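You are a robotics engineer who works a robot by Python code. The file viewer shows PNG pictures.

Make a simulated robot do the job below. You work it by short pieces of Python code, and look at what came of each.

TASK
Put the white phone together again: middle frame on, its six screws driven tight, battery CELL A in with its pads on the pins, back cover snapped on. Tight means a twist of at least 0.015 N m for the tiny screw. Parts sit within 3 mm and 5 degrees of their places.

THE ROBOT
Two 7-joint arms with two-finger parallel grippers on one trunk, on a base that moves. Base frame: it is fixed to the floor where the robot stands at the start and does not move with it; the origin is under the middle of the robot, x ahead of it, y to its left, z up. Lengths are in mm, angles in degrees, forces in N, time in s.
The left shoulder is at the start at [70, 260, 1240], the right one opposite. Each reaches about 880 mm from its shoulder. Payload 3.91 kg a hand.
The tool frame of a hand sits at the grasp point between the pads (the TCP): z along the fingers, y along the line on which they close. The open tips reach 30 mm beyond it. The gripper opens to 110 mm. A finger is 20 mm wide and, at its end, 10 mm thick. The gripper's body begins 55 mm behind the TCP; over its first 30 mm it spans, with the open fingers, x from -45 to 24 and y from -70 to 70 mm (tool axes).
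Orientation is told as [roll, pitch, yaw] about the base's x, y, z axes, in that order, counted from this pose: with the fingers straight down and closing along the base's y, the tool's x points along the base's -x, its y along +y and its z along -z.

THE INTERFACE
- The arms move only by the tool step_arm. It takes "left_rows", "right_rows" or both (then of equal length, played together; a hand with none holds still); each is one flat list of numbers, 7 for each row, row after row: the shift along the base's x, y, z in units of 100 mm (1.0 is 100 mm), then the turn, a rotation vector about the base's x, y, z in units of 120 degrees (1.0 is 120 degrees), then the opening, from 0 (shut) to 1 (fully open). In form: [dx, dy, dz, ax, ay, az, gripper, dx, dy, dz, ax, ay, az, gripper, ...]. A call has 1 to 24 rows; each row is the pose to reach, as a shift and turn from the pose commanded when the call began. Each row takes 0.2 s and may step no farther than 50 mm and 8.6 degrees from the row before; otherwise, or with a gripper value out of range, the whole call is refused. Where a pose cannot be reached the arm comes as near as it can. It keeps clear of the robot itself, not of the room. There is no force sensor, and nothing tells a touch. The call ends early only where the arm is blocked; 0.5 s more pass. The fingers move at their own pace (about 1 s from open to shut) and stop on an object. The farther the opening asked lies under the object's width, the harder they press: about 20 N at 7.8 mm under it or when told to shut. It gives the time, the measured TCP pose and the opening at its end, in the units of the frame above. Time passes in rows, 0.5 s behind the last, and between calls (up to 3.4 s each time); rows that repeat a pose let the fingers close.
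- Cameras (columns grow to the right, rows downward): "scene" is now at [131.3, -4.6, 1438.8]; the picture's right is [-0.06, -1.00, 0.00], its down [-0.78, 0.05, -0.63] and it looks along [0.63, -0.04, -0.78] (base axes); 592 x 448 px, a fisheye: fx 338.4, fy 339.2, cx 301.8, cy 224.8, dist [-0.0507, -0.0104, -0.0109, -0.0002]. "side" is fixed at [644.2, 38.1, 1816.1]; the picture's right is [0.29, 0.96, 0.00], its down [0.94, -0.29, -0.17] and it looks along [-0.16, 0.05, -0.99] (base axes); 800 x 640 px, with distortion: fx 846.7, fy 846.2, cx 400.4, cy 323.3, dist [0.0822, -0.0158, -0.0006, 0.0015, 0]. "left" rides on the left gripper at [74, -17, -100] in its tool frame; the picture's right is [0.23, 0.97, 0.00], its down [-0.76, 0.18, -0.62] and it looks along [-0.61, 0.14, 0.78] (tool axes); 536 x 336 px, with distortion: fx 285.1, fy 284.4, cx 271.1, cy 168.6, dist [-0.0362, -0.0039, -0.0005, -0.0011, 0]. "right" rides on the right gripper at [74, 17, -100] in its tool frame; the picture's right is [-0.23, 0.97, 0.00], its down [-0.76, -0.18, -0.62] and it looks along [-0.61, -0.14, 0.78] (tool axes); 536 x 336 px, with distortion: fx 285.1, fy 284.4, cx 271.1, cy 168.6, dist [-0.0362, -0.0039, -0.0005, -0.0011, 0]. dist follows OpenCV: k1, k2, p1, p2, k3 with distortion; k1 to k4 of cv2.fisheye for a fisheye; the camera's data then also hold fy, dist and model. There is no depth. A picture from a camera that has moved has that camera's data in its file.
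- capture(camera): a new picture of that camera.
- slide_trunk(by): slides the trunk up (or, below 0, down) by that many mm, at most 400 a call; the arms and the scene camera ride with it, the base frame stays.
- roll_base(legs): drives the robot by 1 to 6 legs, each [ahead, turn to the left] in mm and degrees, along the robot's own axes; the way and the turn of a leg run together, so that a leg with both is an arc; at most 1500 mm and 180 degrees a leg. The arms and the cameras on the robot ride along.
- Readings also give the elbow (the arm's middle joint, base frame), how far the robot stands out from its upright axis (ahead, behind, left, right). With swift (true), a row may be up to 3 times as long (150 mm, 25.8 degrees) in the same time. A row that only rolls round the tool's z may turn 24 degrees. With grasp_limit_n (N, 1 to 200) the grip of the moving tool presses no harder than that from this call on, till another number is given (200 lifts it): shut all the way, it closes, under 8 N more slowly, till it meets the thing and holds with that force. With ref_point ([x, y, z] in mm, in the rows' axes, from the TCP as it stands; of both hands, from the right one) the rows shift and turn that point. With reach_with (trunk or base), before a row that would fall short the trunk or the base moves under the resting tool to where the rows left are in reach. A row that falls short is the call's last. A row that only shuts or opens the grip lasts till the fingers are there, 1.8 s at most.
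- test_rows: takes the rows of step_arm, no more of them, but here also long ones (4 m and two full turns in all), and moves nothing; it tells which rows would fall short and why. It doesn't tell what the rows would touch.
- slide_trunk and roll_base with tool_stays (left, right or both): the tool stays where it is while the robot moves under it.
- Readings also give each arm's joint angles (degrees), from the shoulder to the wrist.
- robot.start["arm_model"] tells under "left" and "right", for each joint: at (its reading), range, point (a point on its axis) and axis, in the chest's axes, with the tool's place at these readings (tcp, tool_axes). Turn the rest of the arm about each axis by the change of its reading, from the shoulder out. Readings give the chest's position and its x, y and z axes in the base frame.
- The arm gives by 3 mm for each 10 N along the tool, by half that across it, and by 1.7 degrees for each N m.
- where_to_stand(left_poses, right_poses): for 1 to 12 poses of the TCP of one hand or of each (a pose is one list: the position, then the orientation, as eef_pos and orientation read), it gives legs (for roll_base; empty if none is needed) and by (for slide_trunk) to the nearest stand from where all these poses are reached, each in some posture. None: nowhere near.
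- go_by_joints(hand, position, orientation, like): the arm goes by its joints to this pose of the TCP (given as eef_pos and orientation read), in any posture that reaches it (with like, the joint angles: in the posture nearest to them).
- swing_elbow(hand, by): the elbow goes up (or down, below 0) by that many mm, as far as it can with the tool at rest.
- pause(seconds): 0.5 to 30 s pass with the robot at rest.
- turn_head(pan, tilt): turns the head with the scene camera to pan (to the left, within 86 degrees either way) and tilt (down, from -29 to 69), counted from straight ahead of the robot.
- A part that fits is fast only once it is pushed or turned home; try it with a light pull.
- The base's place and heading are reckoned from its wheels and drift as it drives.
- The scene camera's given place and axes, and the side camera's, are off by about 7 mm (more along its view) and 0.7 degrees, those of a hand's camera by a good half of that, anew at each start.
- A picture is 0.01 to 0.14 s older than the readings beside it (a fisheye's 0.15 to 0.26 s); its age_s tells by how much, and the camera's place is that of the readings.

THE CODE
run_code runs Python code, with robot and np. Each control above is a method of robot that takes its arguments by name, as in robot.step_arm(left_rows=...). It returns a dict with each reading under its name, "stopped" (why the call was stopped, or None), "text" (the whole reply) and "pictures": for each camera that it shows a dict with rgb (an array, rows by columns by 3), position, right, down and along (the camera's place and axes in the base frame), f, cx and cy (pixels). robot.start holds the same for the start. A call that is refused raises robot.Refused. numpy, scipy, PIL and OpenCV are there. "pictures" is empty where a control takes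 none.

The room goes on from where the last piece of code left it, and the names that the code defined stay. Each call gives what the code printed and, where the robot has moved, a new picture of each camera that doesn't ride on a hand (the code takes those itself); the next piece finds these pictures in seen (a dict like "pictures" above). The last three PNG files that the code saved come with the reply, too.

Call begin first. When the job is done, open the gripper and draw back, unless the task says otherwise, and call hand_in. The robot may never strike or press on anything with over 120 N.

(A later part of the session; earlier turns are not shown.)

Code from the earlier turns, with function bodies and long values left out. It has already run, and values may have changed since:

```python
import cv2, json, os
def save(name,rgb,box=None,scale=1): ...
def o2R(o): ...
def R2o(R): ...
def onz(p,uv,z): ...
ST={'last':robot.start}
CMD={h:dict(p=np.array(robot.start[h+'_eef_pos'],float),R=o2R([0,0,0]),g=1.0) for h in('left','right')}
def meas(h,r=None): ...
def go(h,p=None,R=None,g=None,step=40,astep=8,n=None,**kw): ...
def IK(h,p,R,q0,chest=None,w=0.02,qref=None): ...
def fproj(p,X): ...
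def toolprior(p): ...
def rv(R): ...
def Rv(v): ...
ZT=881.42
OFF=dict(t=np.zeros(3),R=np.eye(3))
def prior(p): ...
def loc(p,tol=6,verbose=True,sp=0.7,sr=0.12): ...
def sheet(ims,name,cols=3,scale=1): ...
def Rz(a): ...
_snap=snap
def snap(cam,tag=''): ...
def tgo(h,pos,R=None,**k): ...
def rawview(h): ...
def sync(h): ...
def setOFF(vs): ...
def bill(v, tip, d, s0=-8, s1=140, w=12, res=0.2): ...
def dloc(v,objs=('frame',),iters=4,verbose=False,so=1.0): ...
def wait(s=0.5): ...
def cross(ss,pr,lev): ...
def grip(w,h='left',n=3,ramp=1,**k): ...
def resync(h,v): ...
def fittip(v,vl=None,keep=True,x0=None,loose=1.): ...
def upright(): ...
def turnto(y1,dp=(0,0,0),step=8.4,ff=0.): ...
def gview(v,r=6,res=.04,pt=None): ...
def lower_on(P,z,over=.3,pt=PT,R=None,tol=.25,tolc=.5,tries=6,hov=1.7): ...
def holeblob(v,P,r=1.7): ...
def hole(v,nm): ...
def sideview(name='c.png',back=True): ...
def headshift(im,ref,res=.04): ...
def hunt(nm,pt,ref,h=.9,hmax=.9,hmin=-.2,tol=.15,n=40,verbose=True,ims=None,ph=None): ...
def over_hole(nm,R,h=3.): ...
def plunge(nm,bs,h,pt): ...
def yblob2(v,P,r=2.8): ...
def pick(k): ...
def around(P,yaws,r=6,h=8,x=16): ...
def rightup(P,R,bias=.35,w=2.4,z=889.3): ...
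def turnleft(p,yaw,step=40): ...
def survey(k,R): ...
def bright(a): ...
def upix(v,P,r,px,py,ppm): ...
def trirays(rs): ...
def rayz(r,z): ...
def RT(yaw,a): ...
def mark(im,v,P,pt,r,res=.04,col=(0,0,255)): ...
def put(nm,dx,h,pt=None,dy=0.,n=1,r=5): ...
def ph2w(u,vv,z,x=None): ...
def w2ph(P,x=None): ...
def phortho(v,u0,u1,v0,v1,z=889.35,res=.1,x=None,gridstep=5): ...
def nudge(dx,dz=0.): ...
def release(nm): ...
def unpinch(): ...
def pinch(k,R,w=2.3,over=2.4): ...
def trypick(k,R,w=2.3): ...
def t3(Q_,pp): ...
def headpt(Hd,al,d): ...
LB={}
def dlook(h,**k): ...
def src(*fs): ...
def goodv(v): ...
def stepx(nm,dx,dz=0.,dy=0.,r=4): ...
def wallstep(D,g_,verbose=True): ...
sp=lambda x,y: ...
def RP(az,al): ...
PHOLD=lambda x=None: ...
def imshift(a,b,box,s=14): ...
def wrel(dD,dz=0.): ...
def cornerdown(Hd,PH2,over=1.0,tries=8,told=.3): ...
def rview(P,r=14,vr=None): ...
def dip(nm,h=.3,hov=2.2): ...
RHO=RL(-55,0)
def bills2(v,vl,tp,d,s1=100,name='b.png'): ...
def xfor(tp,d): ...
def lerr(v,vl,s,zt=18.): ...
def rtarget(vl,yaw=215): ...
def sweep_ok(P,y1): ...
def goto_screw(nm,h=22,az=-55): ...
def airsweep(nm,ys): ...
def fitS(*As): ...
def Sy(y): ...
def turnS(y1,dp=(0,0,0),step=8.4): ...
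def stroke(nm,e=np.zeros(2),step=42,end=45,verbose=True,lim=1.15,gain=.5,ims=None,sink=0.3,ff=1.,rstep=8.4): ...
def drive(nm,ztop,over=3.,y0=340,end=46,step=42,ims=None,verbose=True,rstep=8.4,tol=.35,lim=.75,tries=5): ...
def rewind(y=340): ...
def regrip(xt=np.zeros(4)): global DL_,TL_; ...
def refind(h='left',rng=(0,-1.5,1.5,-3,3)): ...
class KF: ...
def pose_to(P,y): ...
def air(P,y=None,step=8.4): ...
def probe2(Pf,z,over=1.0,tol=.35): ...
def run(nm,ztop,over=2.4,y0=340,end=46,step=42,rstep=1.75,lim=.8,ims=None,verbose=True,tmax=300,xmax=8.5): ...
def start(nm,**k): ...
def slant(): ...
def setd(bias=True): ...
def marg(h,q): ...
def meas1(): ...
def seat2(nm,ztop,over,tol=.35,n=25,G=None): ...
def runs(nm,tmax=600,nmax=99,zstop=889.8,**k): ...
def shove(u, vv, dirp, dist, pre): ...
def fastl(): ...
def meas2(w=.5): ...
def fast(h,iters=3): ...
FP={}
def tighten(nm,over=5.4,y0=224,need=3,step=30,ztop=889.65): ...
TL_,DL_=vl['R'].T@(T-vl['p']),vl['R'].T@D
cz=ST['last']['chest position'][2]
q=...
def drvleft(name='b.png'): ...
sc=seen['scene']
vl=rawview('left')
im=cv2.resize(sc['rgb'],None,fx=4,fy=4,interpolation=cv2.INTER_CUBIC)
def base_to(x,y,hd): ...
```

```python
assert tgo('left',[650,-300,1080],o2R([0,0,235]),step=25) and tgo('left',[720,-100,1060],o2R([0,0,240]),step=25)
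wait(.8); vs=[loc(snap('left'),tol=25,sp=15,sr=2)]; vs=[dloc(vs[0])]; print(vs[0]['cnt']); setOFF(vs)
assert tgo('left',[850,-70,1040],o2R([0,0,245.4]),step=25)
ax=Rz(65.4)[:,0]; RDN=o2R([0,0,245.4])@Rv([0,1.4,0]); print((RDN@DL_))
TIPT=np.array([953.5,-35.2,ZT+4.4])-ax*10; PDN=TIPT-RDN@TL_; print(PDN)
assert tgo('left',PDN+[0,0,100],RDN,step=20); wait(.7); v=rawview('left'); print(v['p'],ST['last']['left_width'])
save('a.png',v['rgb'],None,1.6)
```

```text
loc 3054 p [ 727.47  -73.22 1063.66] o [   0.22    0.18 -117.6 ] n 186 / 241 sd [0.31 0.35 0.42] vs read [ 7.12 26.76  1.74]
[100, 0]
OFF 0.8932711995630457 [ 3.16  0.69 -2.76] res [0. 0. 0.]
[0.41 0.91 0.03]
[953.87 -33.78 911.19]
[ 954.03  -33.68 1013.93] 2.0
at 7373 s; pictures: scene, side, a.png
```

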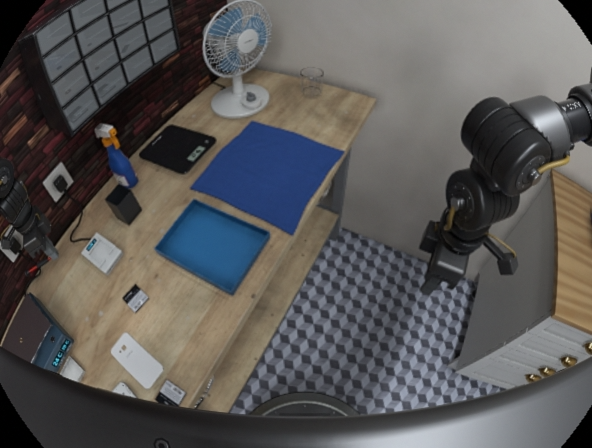

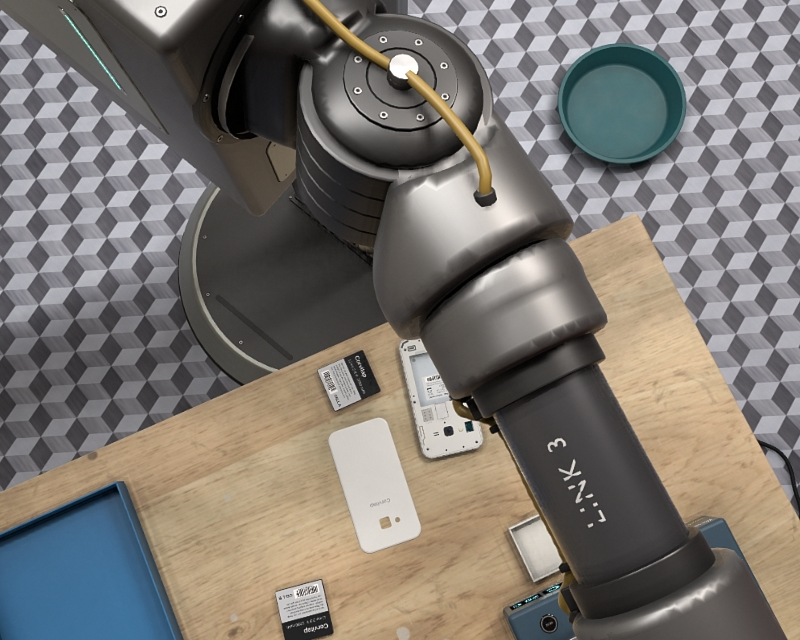

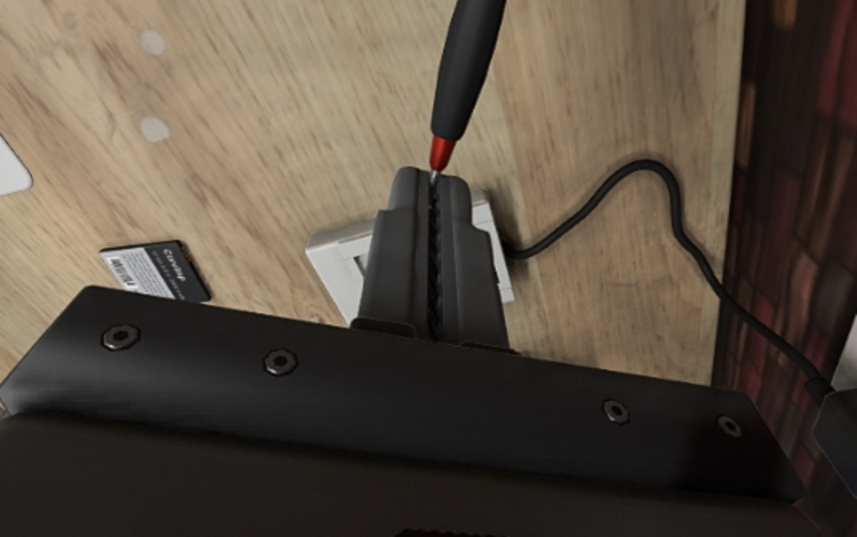

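```python
p=snap('left'); o=loc(p,tol=25,sp=15,sr=2)
assert tgo('left',CMD['left']['p']+[-130,0,30],step=25); wait(.7); o2=loc(snap('left'),tol=25,sp=15,sr=2)
for q in (o,o2): print(q['n'],rv(q['R']@toolprior(q)[1].T),q['p']-toolprior(q)[0])
save('a.png',o2['rgb'],None,1.6)
```

```text
loc 3056 p [ 956.84  -14.25 1017.79] o [   0.01    1.51 -112.92] n 74 / 110 sd [0.55 0.73 1.07] vs read [ 2.81 19.42  3.86]
loc 3057 p [ 827.93  -17.24 1046.09] o [  -0.05    1.26 -112.8 ] n 148 / 208 sd [0.14 0.29 0.34] vs read [ 2.6  16.75  3.11]
74 [ 0.35 -0.08  0.85] [ 3.06 16.85 -2.05]
148 [ 0.24 -0.    0.91] [ 2.91 14.14 -2.57]
at 7376 s; pictures: scene, side, a.png
```

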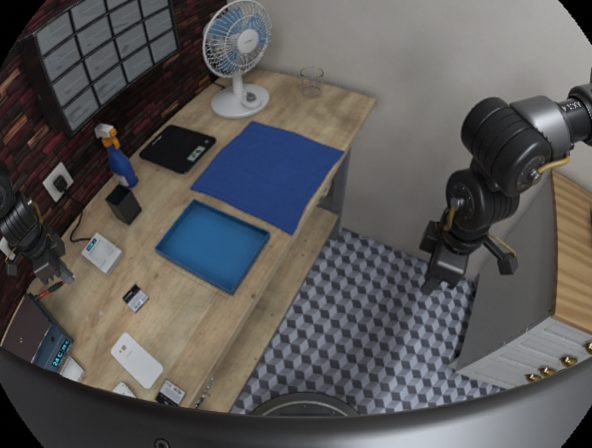

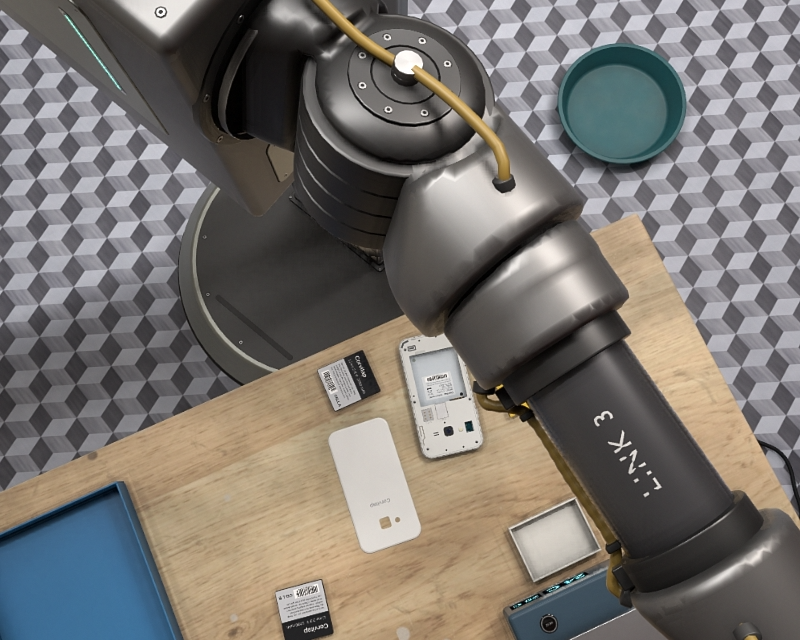

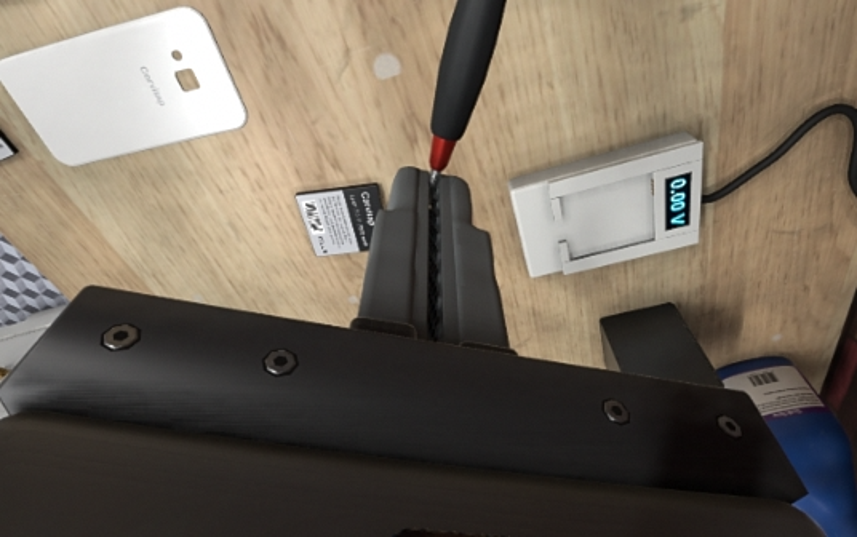

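```python
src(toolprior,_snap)
p=snap('left'); print(toolprior(p)[0],prior(p)[0],meas('left')[0],CMD['left']['p'],OFF, toolprior(o2)[0],o2['p'])
```

```text
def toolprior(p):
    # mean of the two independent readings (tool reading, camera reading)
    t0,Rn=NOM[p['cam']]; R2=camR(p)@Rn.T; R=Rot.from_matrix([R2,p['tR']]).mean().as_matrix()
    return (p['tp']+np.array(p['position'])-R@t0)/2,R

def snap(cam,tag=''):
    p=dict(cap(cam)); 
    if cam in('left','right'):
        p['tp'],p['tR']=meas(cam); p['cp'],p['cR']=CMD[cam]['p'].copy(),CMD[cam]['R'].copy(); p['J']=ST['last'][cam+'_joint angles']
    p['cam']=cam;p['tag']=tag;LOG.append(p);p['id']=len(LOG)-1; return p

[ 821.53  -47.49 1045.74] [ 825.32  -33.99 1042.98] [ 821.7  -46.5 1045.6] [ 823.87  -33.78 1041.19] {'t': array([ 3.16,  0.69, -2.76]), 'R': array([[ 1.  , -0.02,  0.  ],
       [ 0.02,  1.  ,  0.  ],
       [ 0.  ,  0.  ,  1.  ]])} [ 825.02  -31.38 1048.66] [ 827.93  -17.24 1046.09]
at 7376 s; pictures: none, as the robot has not moved
```

```python
def anchor(hs=('left',)):
    raw=[snap(h) for h in hs]; vs=[loc(p,tol=25,sp=15,sr=2) for p in raw]; pr=[toolprior(p) for p in raw]
    a=np.mean([rv(v['R']@tR.T)[2] for v,(tp,tR) in zip(vs,pr)]); R=Rz(a); t=np.mean([v['p']-R@tp for v,(tp,tR) in zip(vs,pr)],0)
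    old=dict(OFF);OFF.update(R=R,t=t)
    for h in CMD: CMD[h]['p']=R@old['R'].T@(CMD[h]['p']-old['t'])+t; CMD[h]['R']=R@old['R'].T@CMD[h]['R']
    LB.clear(); FP.clear(); print('OFF',a,t); return vs
anchor(); v=dlook('left'); print(v['p'],CMD['left']['p'],v['cnt']); resync('left',v)
assert tgo('left',PDN+[0,0,90],RDN,step=20); wait(.7); v=loc(snap('left'),tol=8,sp=2,sr=.3); print(v['p']-PDN)
r=robot.turn_head(pan=50,tilt=45); ST['last']=r; sc=snap('scene'); save('a.png',sc['rgb'],None,2)
```

```text
loc 3059 p [ 827.86  -16.95 1046.42] o [   0.01    1.25 -112.75] n 165 / 210 sd [0.13 0.31 0.4 ] vs read [ 2.54 17.04  3.44]
OFF 2.4660929251984913 [ 5.06 -4.86  0.67]
[ 827.61  -16.18 1045.92] [ 826.4   -16.78 1044.63] [132, 0]
loc 3061 p [951.2  -33.68 998.87] o [  -0.03    1.14 -114.31] n 61 / 79 sd [0.42 0.52 0.89] vs read [-0.01  0.45 -0.68]
[-2.67  0.09 87.68]
at 7380 s; pictures: scene, side, a.png
```

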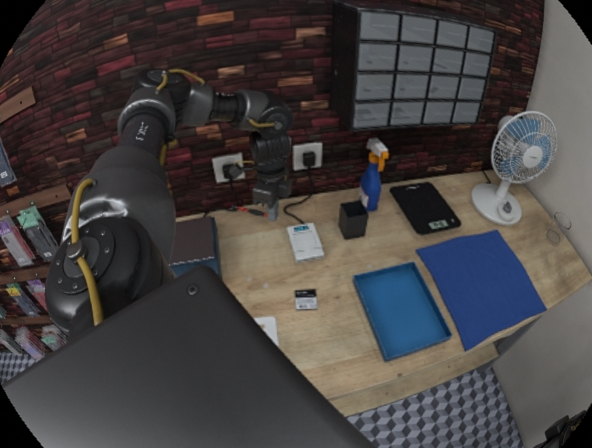

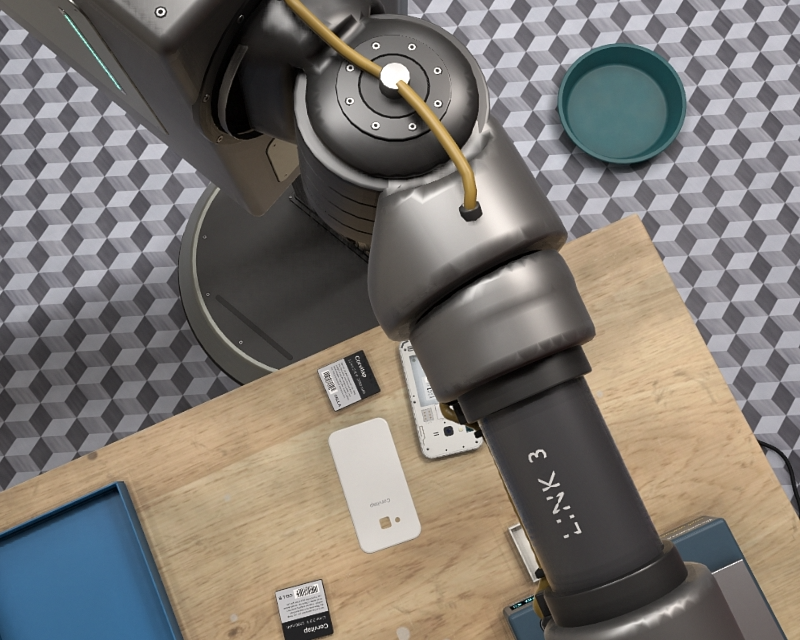

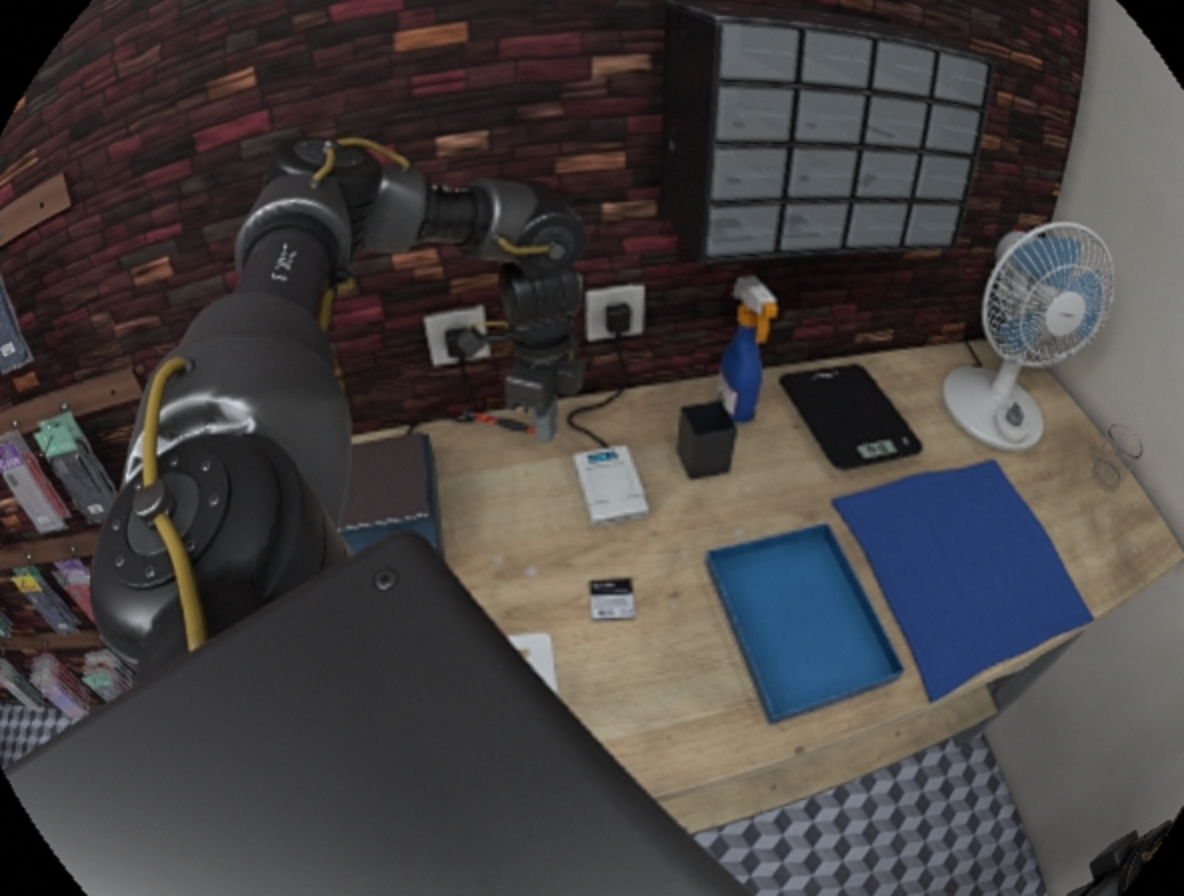

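```python
resync('left',v)
for dz in (35,10,4):
    assert tgo('left',PDN+[0,0,dz],RDN,step=12); wait(.6); v=loc(snap('left'),tol=6,sp=2,sr=.3); print(v['p']-PDN,ST['last']['left_eef_pos'],drvleft())
    if v['n']>=25: CMD['left']['p']=.5*(CMD['left']['p']+v['p'])
sc=snap('scene'); save('a.png',sc['rgb'][150:300,180:380],None,5); save('b.png',v['rgb'],None,1.6)
```

```text
loc 3063 p [957.34 -34.88 948.27] o [   0.08    1.17 -114.42] n 4 / 6 sd [1.52 1.02 1.42] vs read [ 0.41  0.3  -0.53]
[ 3.48 -1.11 37.08] [949.6, -70.6, 948.5] 35.361250000007054
Traceback (most recent call last):
  File "code301", line 3, in <module>
    assert tgo('left',PDN+[0,0,dz],RDN,step=12); wait(.6); v=loc(snap('left'),tol=6,sp=2,sr=.3); print(v['p']-PDN,ST['last']['left_eef_pos'],drvleft())
                                                             ~~~^^^^^^^^^^^^^^^^^^^^^^^^^^^^^^^
  File "code15", line 27, in loc
    P,uv,d=feats(v,ZT); Xs=[];U=[]
           ~~~~~^^^^^^
  File "code11", line 42, in feats
    P=np.array([[BOX[1]-(q.pt[1]-.25)*0.6,BOX[3]-(q.pt[0]-.25)*0.6,z] for q in k]); return P,fproj(p,P),d
                                                                                             ~~~~~^^^^^
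  File "code11", line 33, in fproj
    uv=cproj(p,(X.reshape(-1,3)-np.array(p['position']))@camR(p)); return uv[0] if X.ndim==1 else uv
                                                                          ~~^^^
IndexError: index 0 is out of bounds for axis 0 with size 0
at 7384 s; pictures: scene, side, b.png
```

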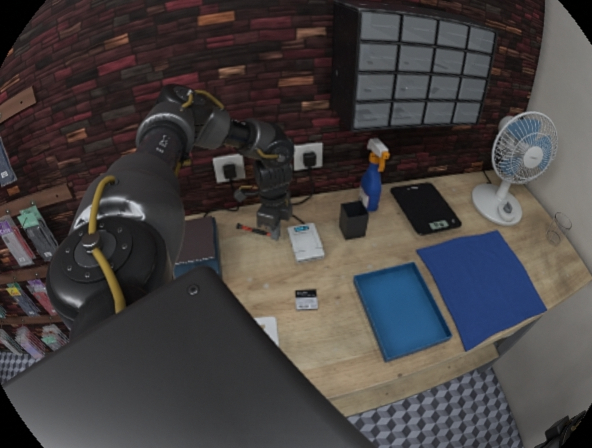

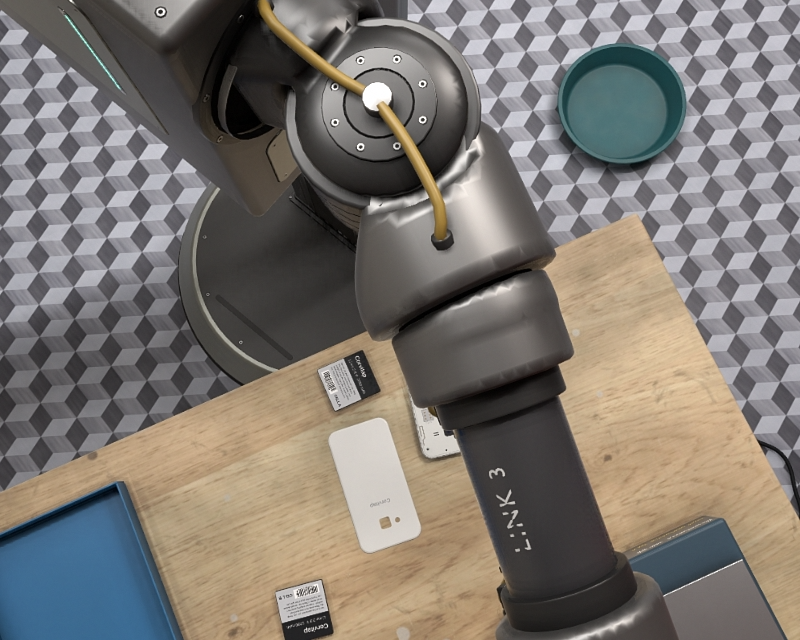

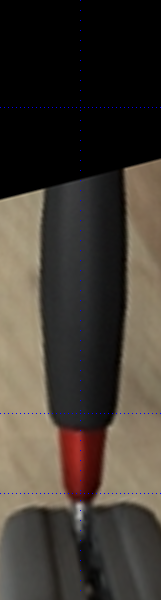

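```python
prev=rawview('left'); print(prev['p']-PDN)
for dz in (3,2.5,2,1.5,1.5):
    go('left',CMD['left']['p']-[0,0,dz],step=2); wait(.5); v=rawview('left')
    a=imshift(prev['rgb'],v['rgb'],(170,30,240,100),s=8); b=imshift(prev['rgb'],v['rgb'],(330,30,400,100),s=8)
    print(dz,a,b,(v['p']-PDN).round(1),round(drvleft(),2)); prev=v
    if v['p'][2]-PDN[2]<.3: break
save('b.png',v['rgb'],None,1.6)
```

```text
[ 1.05 -1.18 12.79]
3 [-2.    2.5   0.97] [-1.75 -7.25  0.94] [ 2.4 -1.1  8.8] 35.38
2.5 [0.25 1.75 0.97] [2.   0.5  0.89] [ 1.9 -0.4  5.1] 35.38
2 [-0.75  0.75  0.98] [0.25 0.25 0.98] [ 1.9 -0.   4.2] 35.38
1.5 [-1.75 -0.75  0.98] [ 0.25 -0.75  0.98] [ 2.1 -1.   2.1] 35.38
1.5 [0.5  0.5  0.98] [1.75 0.5  0.99] [ 1.  -1.6  1.7] 35.25
at 7389 s; pictures: scene, side, b.png
```

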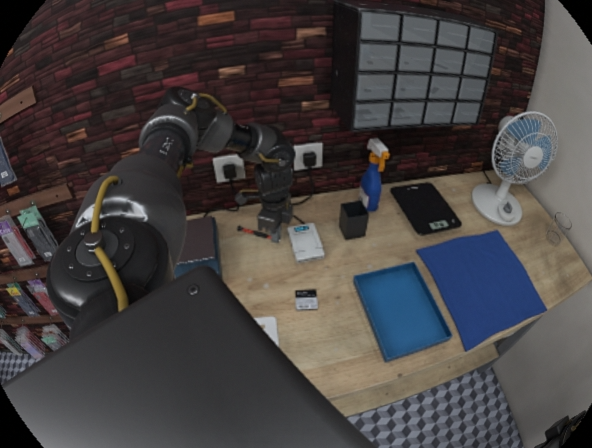

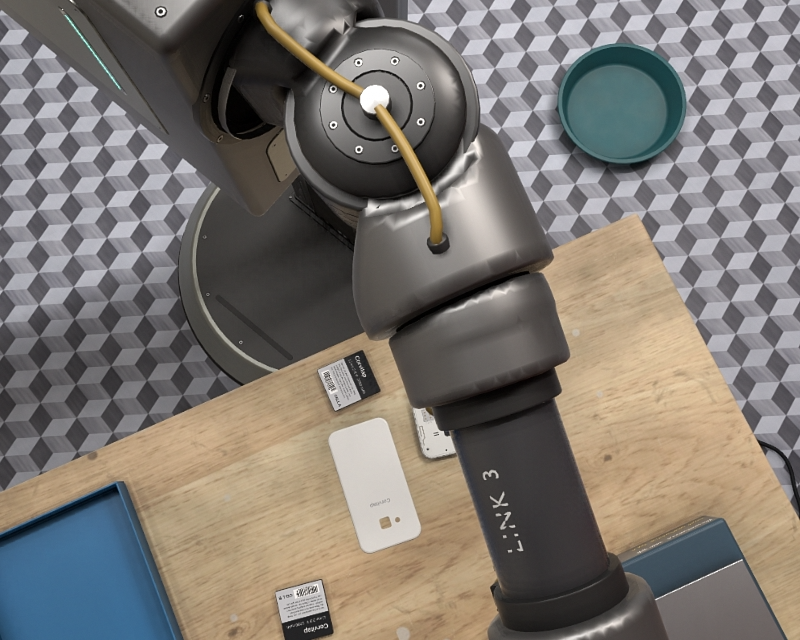

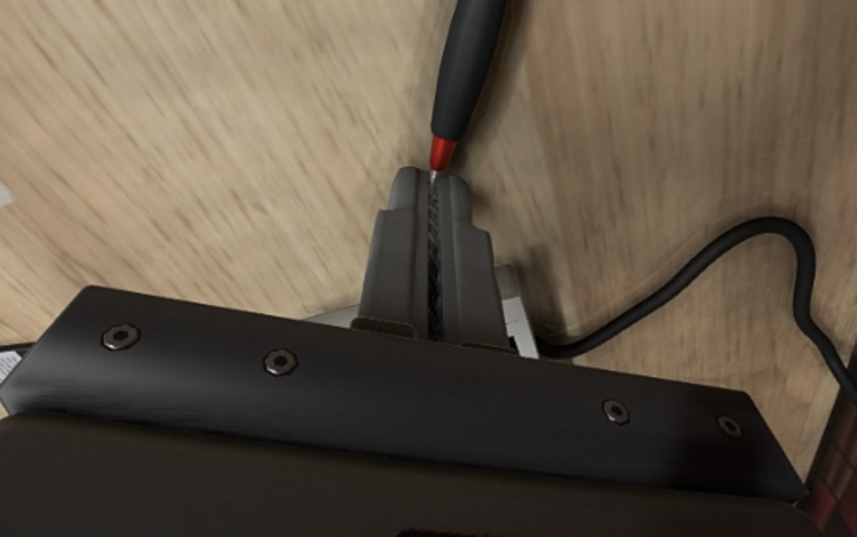

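```python
go('left',CMD['left']['p']-[0,0,.9]); print(drvleft()); print(grip(12,'left',n=3,ramp=6)); wait(2); a=snap('left')['rgb']
go('left',CMD['left']['p']+[0,0,12],step=4); go('left',CMD['left']['p']+[0,0,60],step=15); wait(2); v=rawview('left'); wait(3); v2=rawview('left')
sheet([a,v['rgb'],v2['rgb']],'a.png',3,.9); sc=snap('scene'); save('b.png',sc['rgb'][150:300,180:380],None,4)
```

```text
35.12556782334609
12.0
at 7401 s; pictures: scene, side, a.png, b.png
```

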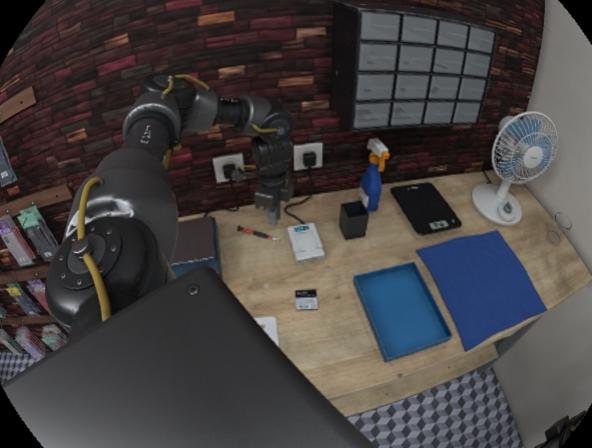

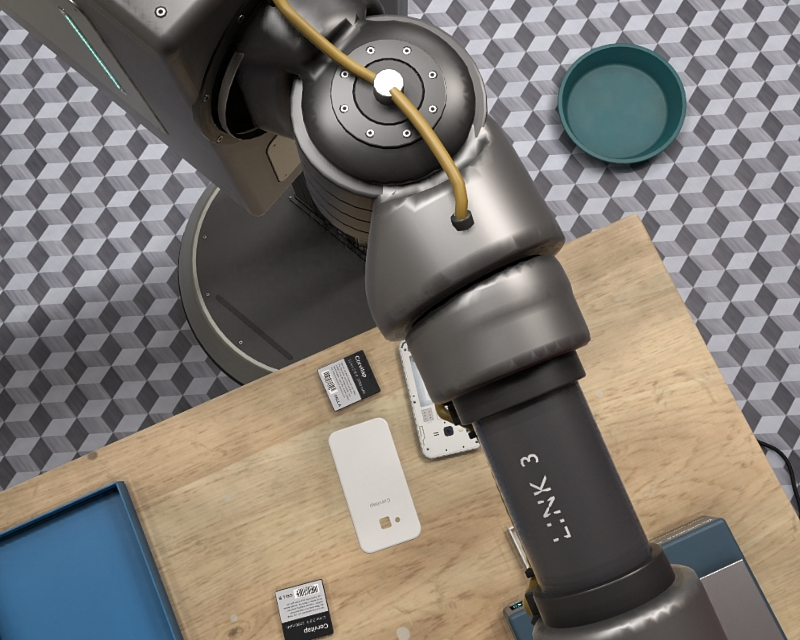

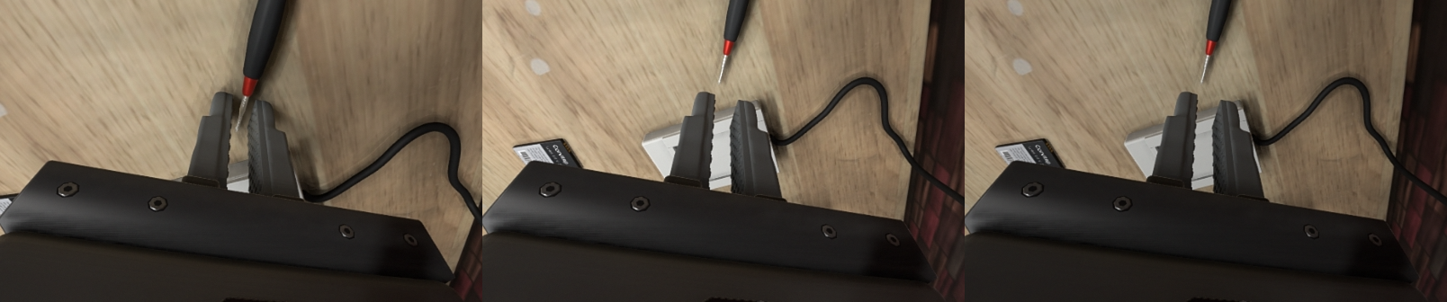

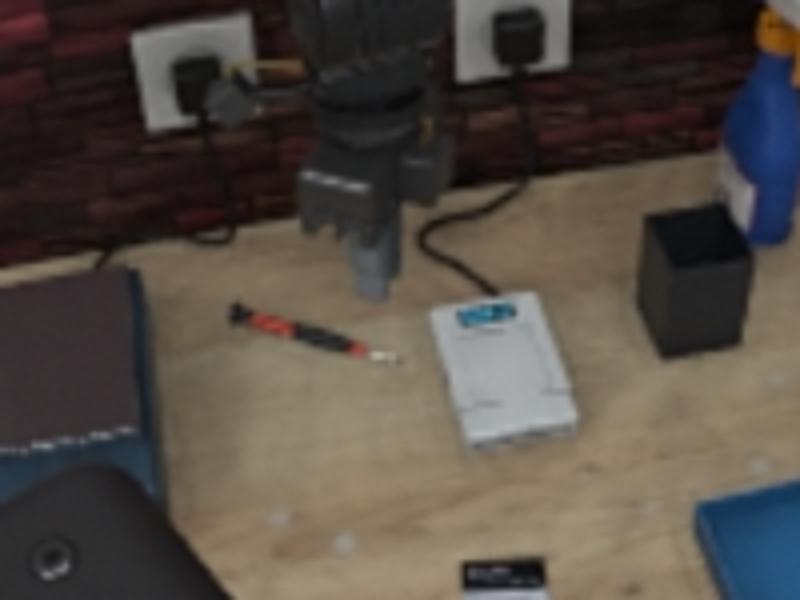

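```python
s0=robot.start['pictures']['scene']
a=[onz(s0,np.array(u)/1.5,z) for u,z in [((436,183),ZT+4),((378,172),ZT+7),((472,168),ZT+18)]]
b=[OFF['R']@onz(sc,np.array([180+u[0]/4,150+u[1]/4]),z)+OFF['t'] for u,z in [((400,360),ZT+4),((233,313),ZT+7),((430,308),ZT+18)]]
print(np.array(a),np.array(b))
assert tgo('left',[850,-70,1050],o2R([0,0,240]),step=30) and tgo('left',[720,-180,1070],o2R([0,0,200]),step=30) and tgo('left',[580,-300,1080],o2R([0,0,130]),step=30)
ST['last']=robot.turn_head(pan=0,tilt=51); base_to(110,50,-1); print(CMD['left']['p'],CMD['right']['p'])
```

```text
[[ 965.98  -21.08  885.42]
 [1014.36   95.25  888.42]
 [ 996.18  -93.98  899.42]] [[ 953.03  -55.33  886.09]
 [1006.8    61.83  889.09]
 [ 987.12  -78.79  900.09]]
[[0, np.float64(26.812494676520032)], [np.float64(-111.16564217418977), 0], [0, np.float64(30.087505323479945)]]
None [108.9, 48.4, 1.8]
[ 557.64  221.23 1083.57] [ 485.93 -130.98 1092.37]
at 7414 s; pictures: scene, side
```

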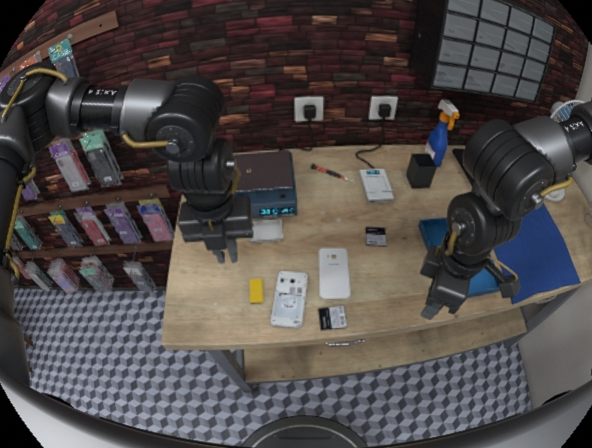

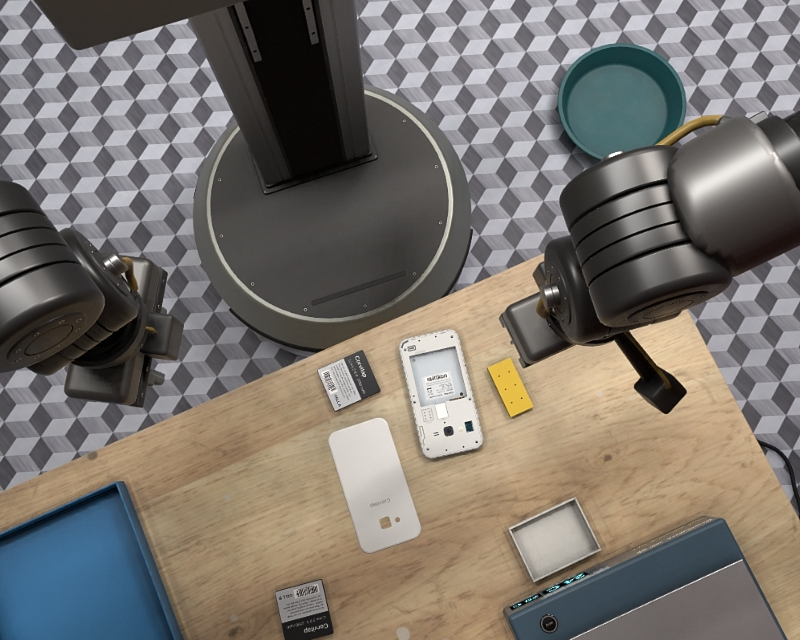

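```python
anchor(('left','right'))
def topdown(p,z,R=np.eye(3),t=np.zeros(3),box=(780,1130,-220,240),res=.5):
    xs=np.arange(box[1],box[0],-res);ys=np.arange(box[3],box[2],-res);X,Y=np.meshgrid(xs,ys,indexing='ij');P=(np.stack([X,Y,0*X+z],-1).reshape(-1,3)-t)@R
    uv=fproj(p,P).reshape(*X.shape,2).astype(np.float32); im=cv2.remap(p['rgb'],uv[...,0],uv[...,1],cv2.INTER_CUBIC).copy()
    for x in range(800,1130,50):
        for y in range(-200,240,50): cv2.circle(im,(int((box[3]-y)/res),int((box[1]-x)/res)),3 if y==0 else 2,(0,255,0),-1)
    return im
sc=snap('scene'); A_=topdown(s0,ZT+4); B_=topdown(sc,ZT+4,OFF['R'],OFF['t']); save('a.png',np.vstack([A_,B_]),None,1)
```

```text
loc 3082 p [ 563.37  208.52 1082.95] o [  -0.14   -0.31 -171.43] n 303 / 404 sd [0.35 0.17 0.18] vs read [  6.28 -12.04  -0.83]
loc 3083 p [ 483.39 -140.41 1091.58] o [-0.08 -0.32 66.73] n 196 / 273 sd [0.29 0.37 0.28] vs read [-2.02 -9.52 -0.84]
OFF 0.8698273165941626 [ 6.   -1.24 -0.16]
at 7414 s; pictures: a.png
```

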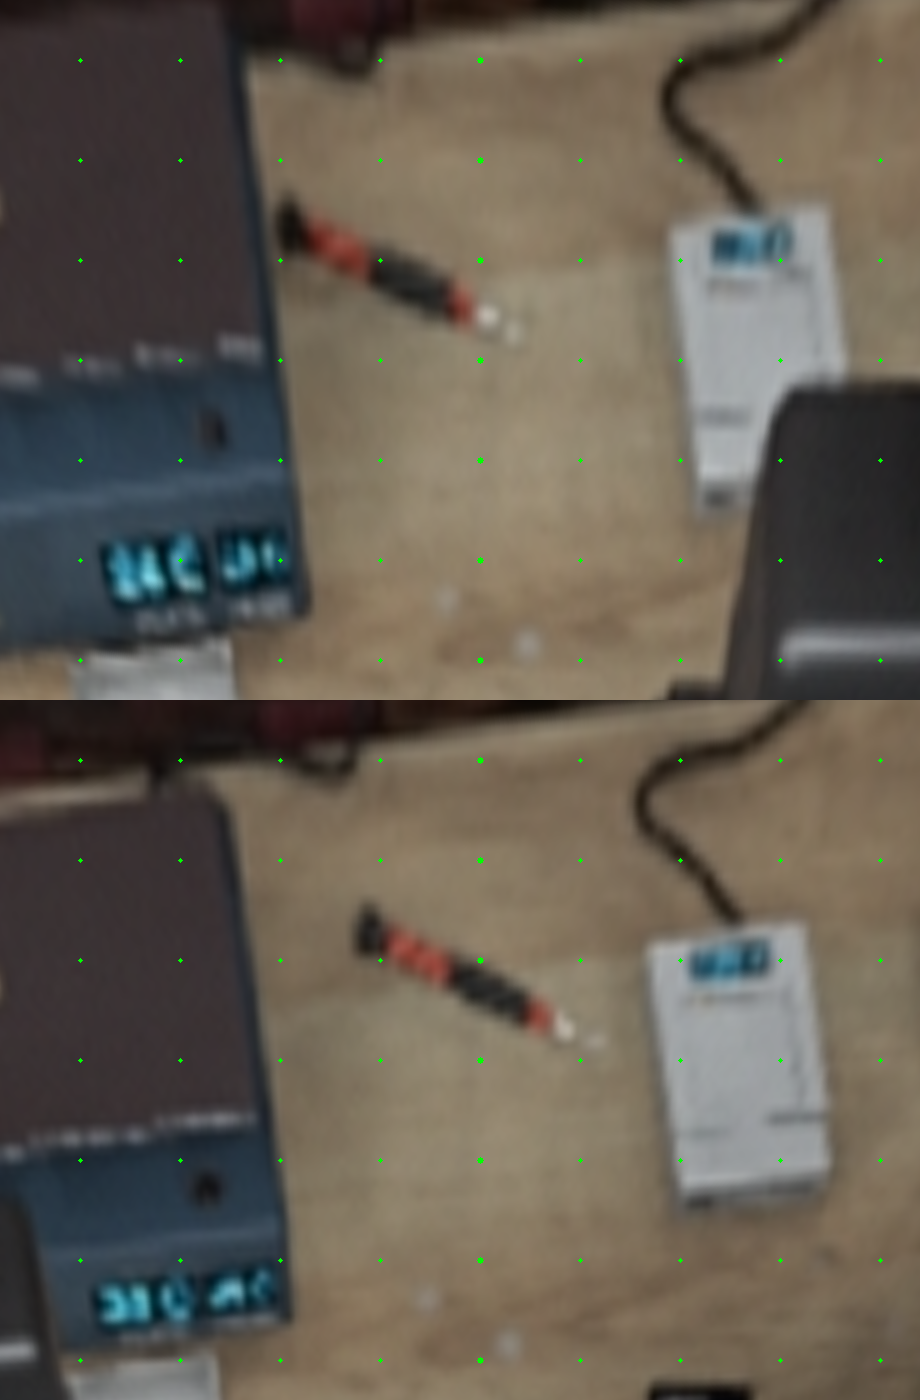

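```python
sc=snap('scene'); sd=snap('side')
save('a.png',sc['rgb'],None,2); save('b.png',sd['rgb'],None,1.5)
print(ST['last']['text'][:1500])
```

```text
time: 7413.6
left_eef_pos: [561.8, 202.1, 1082.9]
left_orientation: [-0.2, -0.3, -172.3]
left_width: 12.0
left_joint angles: [102.5, 19.7, -110.2, 114.5, -70.8, 4.5, 9.2]
left_elbow: [528.6, 420.6, 1426.2]
right_eef_pos: [475.0, -146.7, 1091.7]
right_orientation: [-0.1, -0.2, 65.8]
right_width: 38.5
right_joint angles: [105.9, 29.6, -112.4, 140.7, -70.2, -2.3, 133.9]
right_elbow: [524.4, -363.8, 1437.2]
trunk travel left (down, up): [-866.0, 74.0]
robot x, y, heading: [108.9, 48.4, 1.8]
stands out: [557.0, 284.0, 429.0, 498.0]
chest position: [108.3, 47.0, 1354.5]
chest axes: [[0.9995, 0.0306, -0.0001], [-0.0306, 0.9995, 0.0001], [0.0001, -0.0001, 1.0]]
head pan, tilt: [0.0, 51.0]
at 7414 s; pictures: a.png, b.png
```

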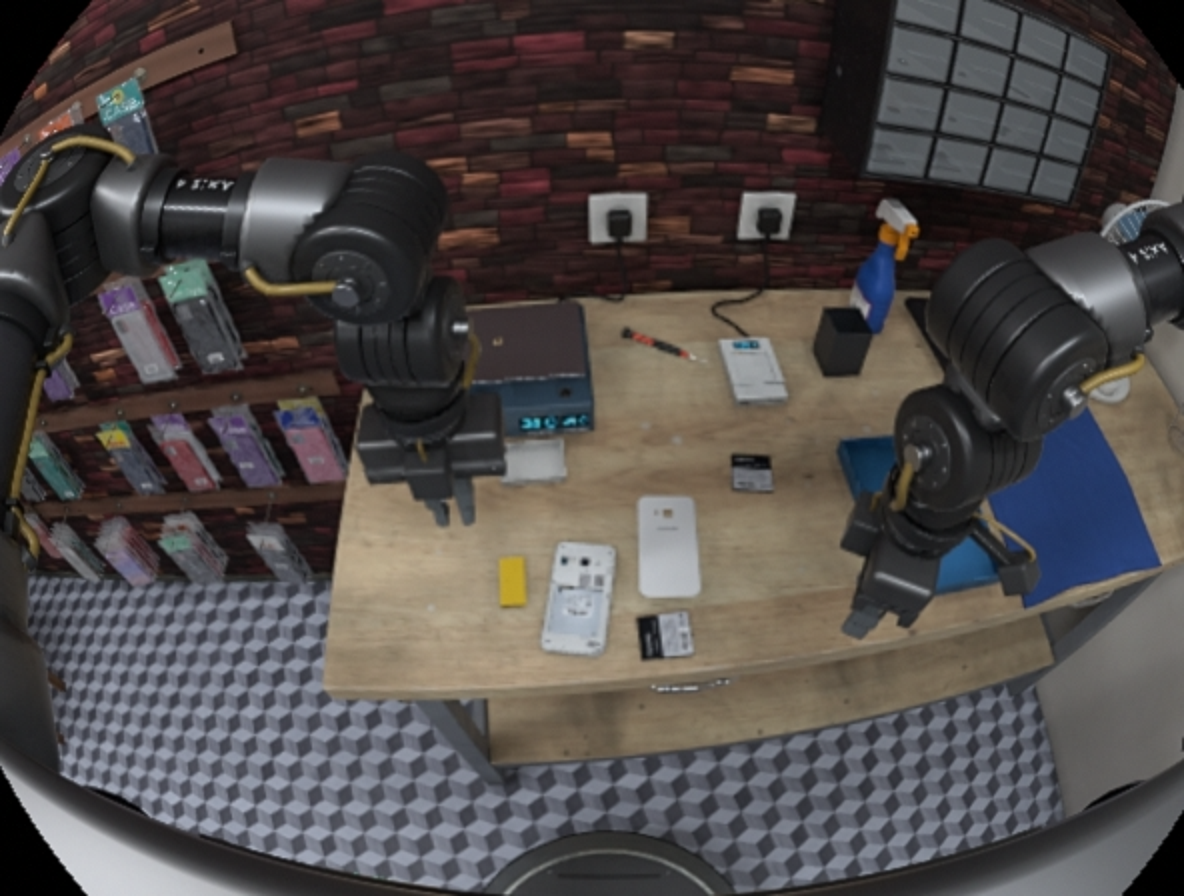

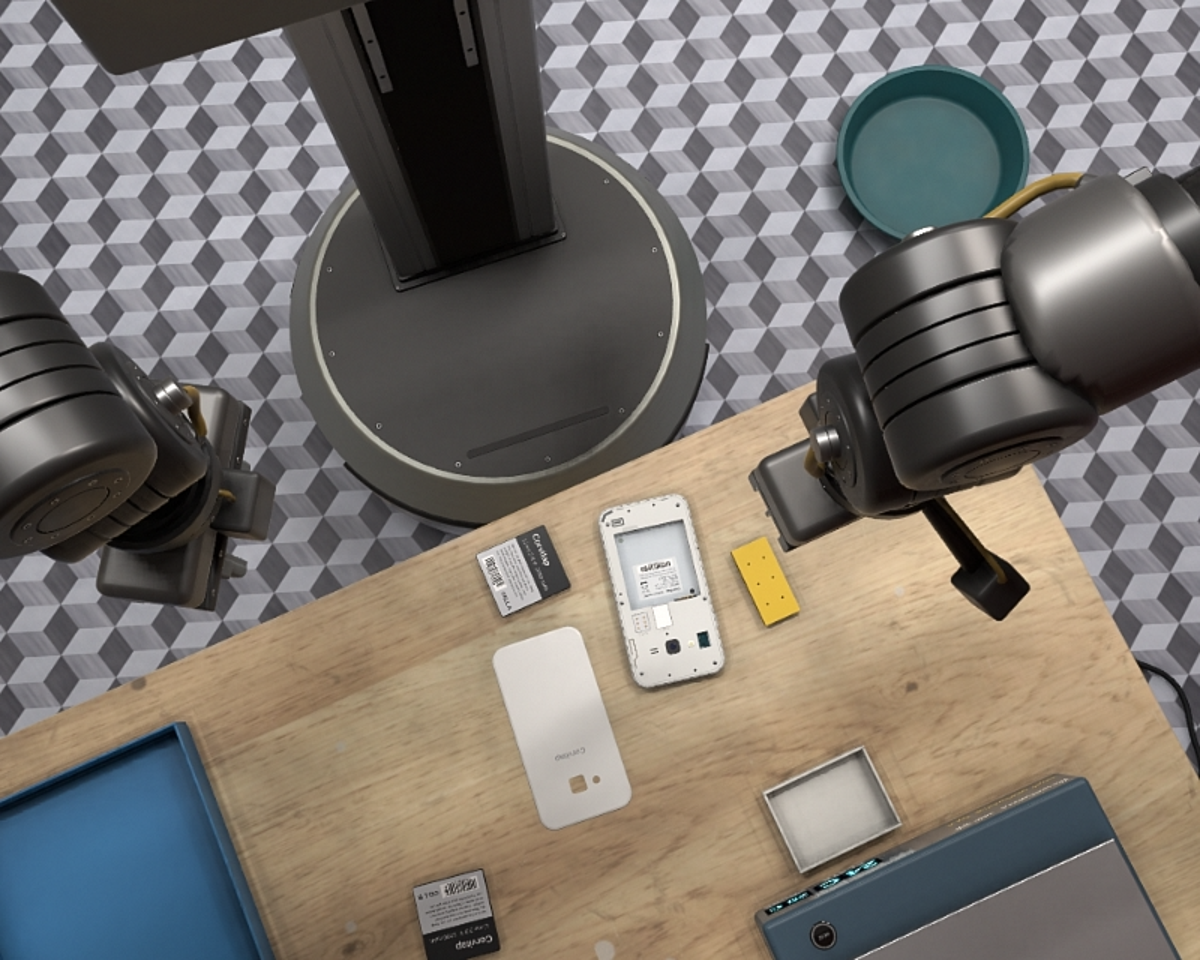

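```python
save('a.png',s0['rgb'],None,2)
a=topdown(s0,ZT+5); b=topdown(sc,ZT+5,OFF['R'],OFF['t'])
save('b.png',np.hstack([a,b]),None,1)
```

```text
at 7414 s; pictures: a.png, b.png
```

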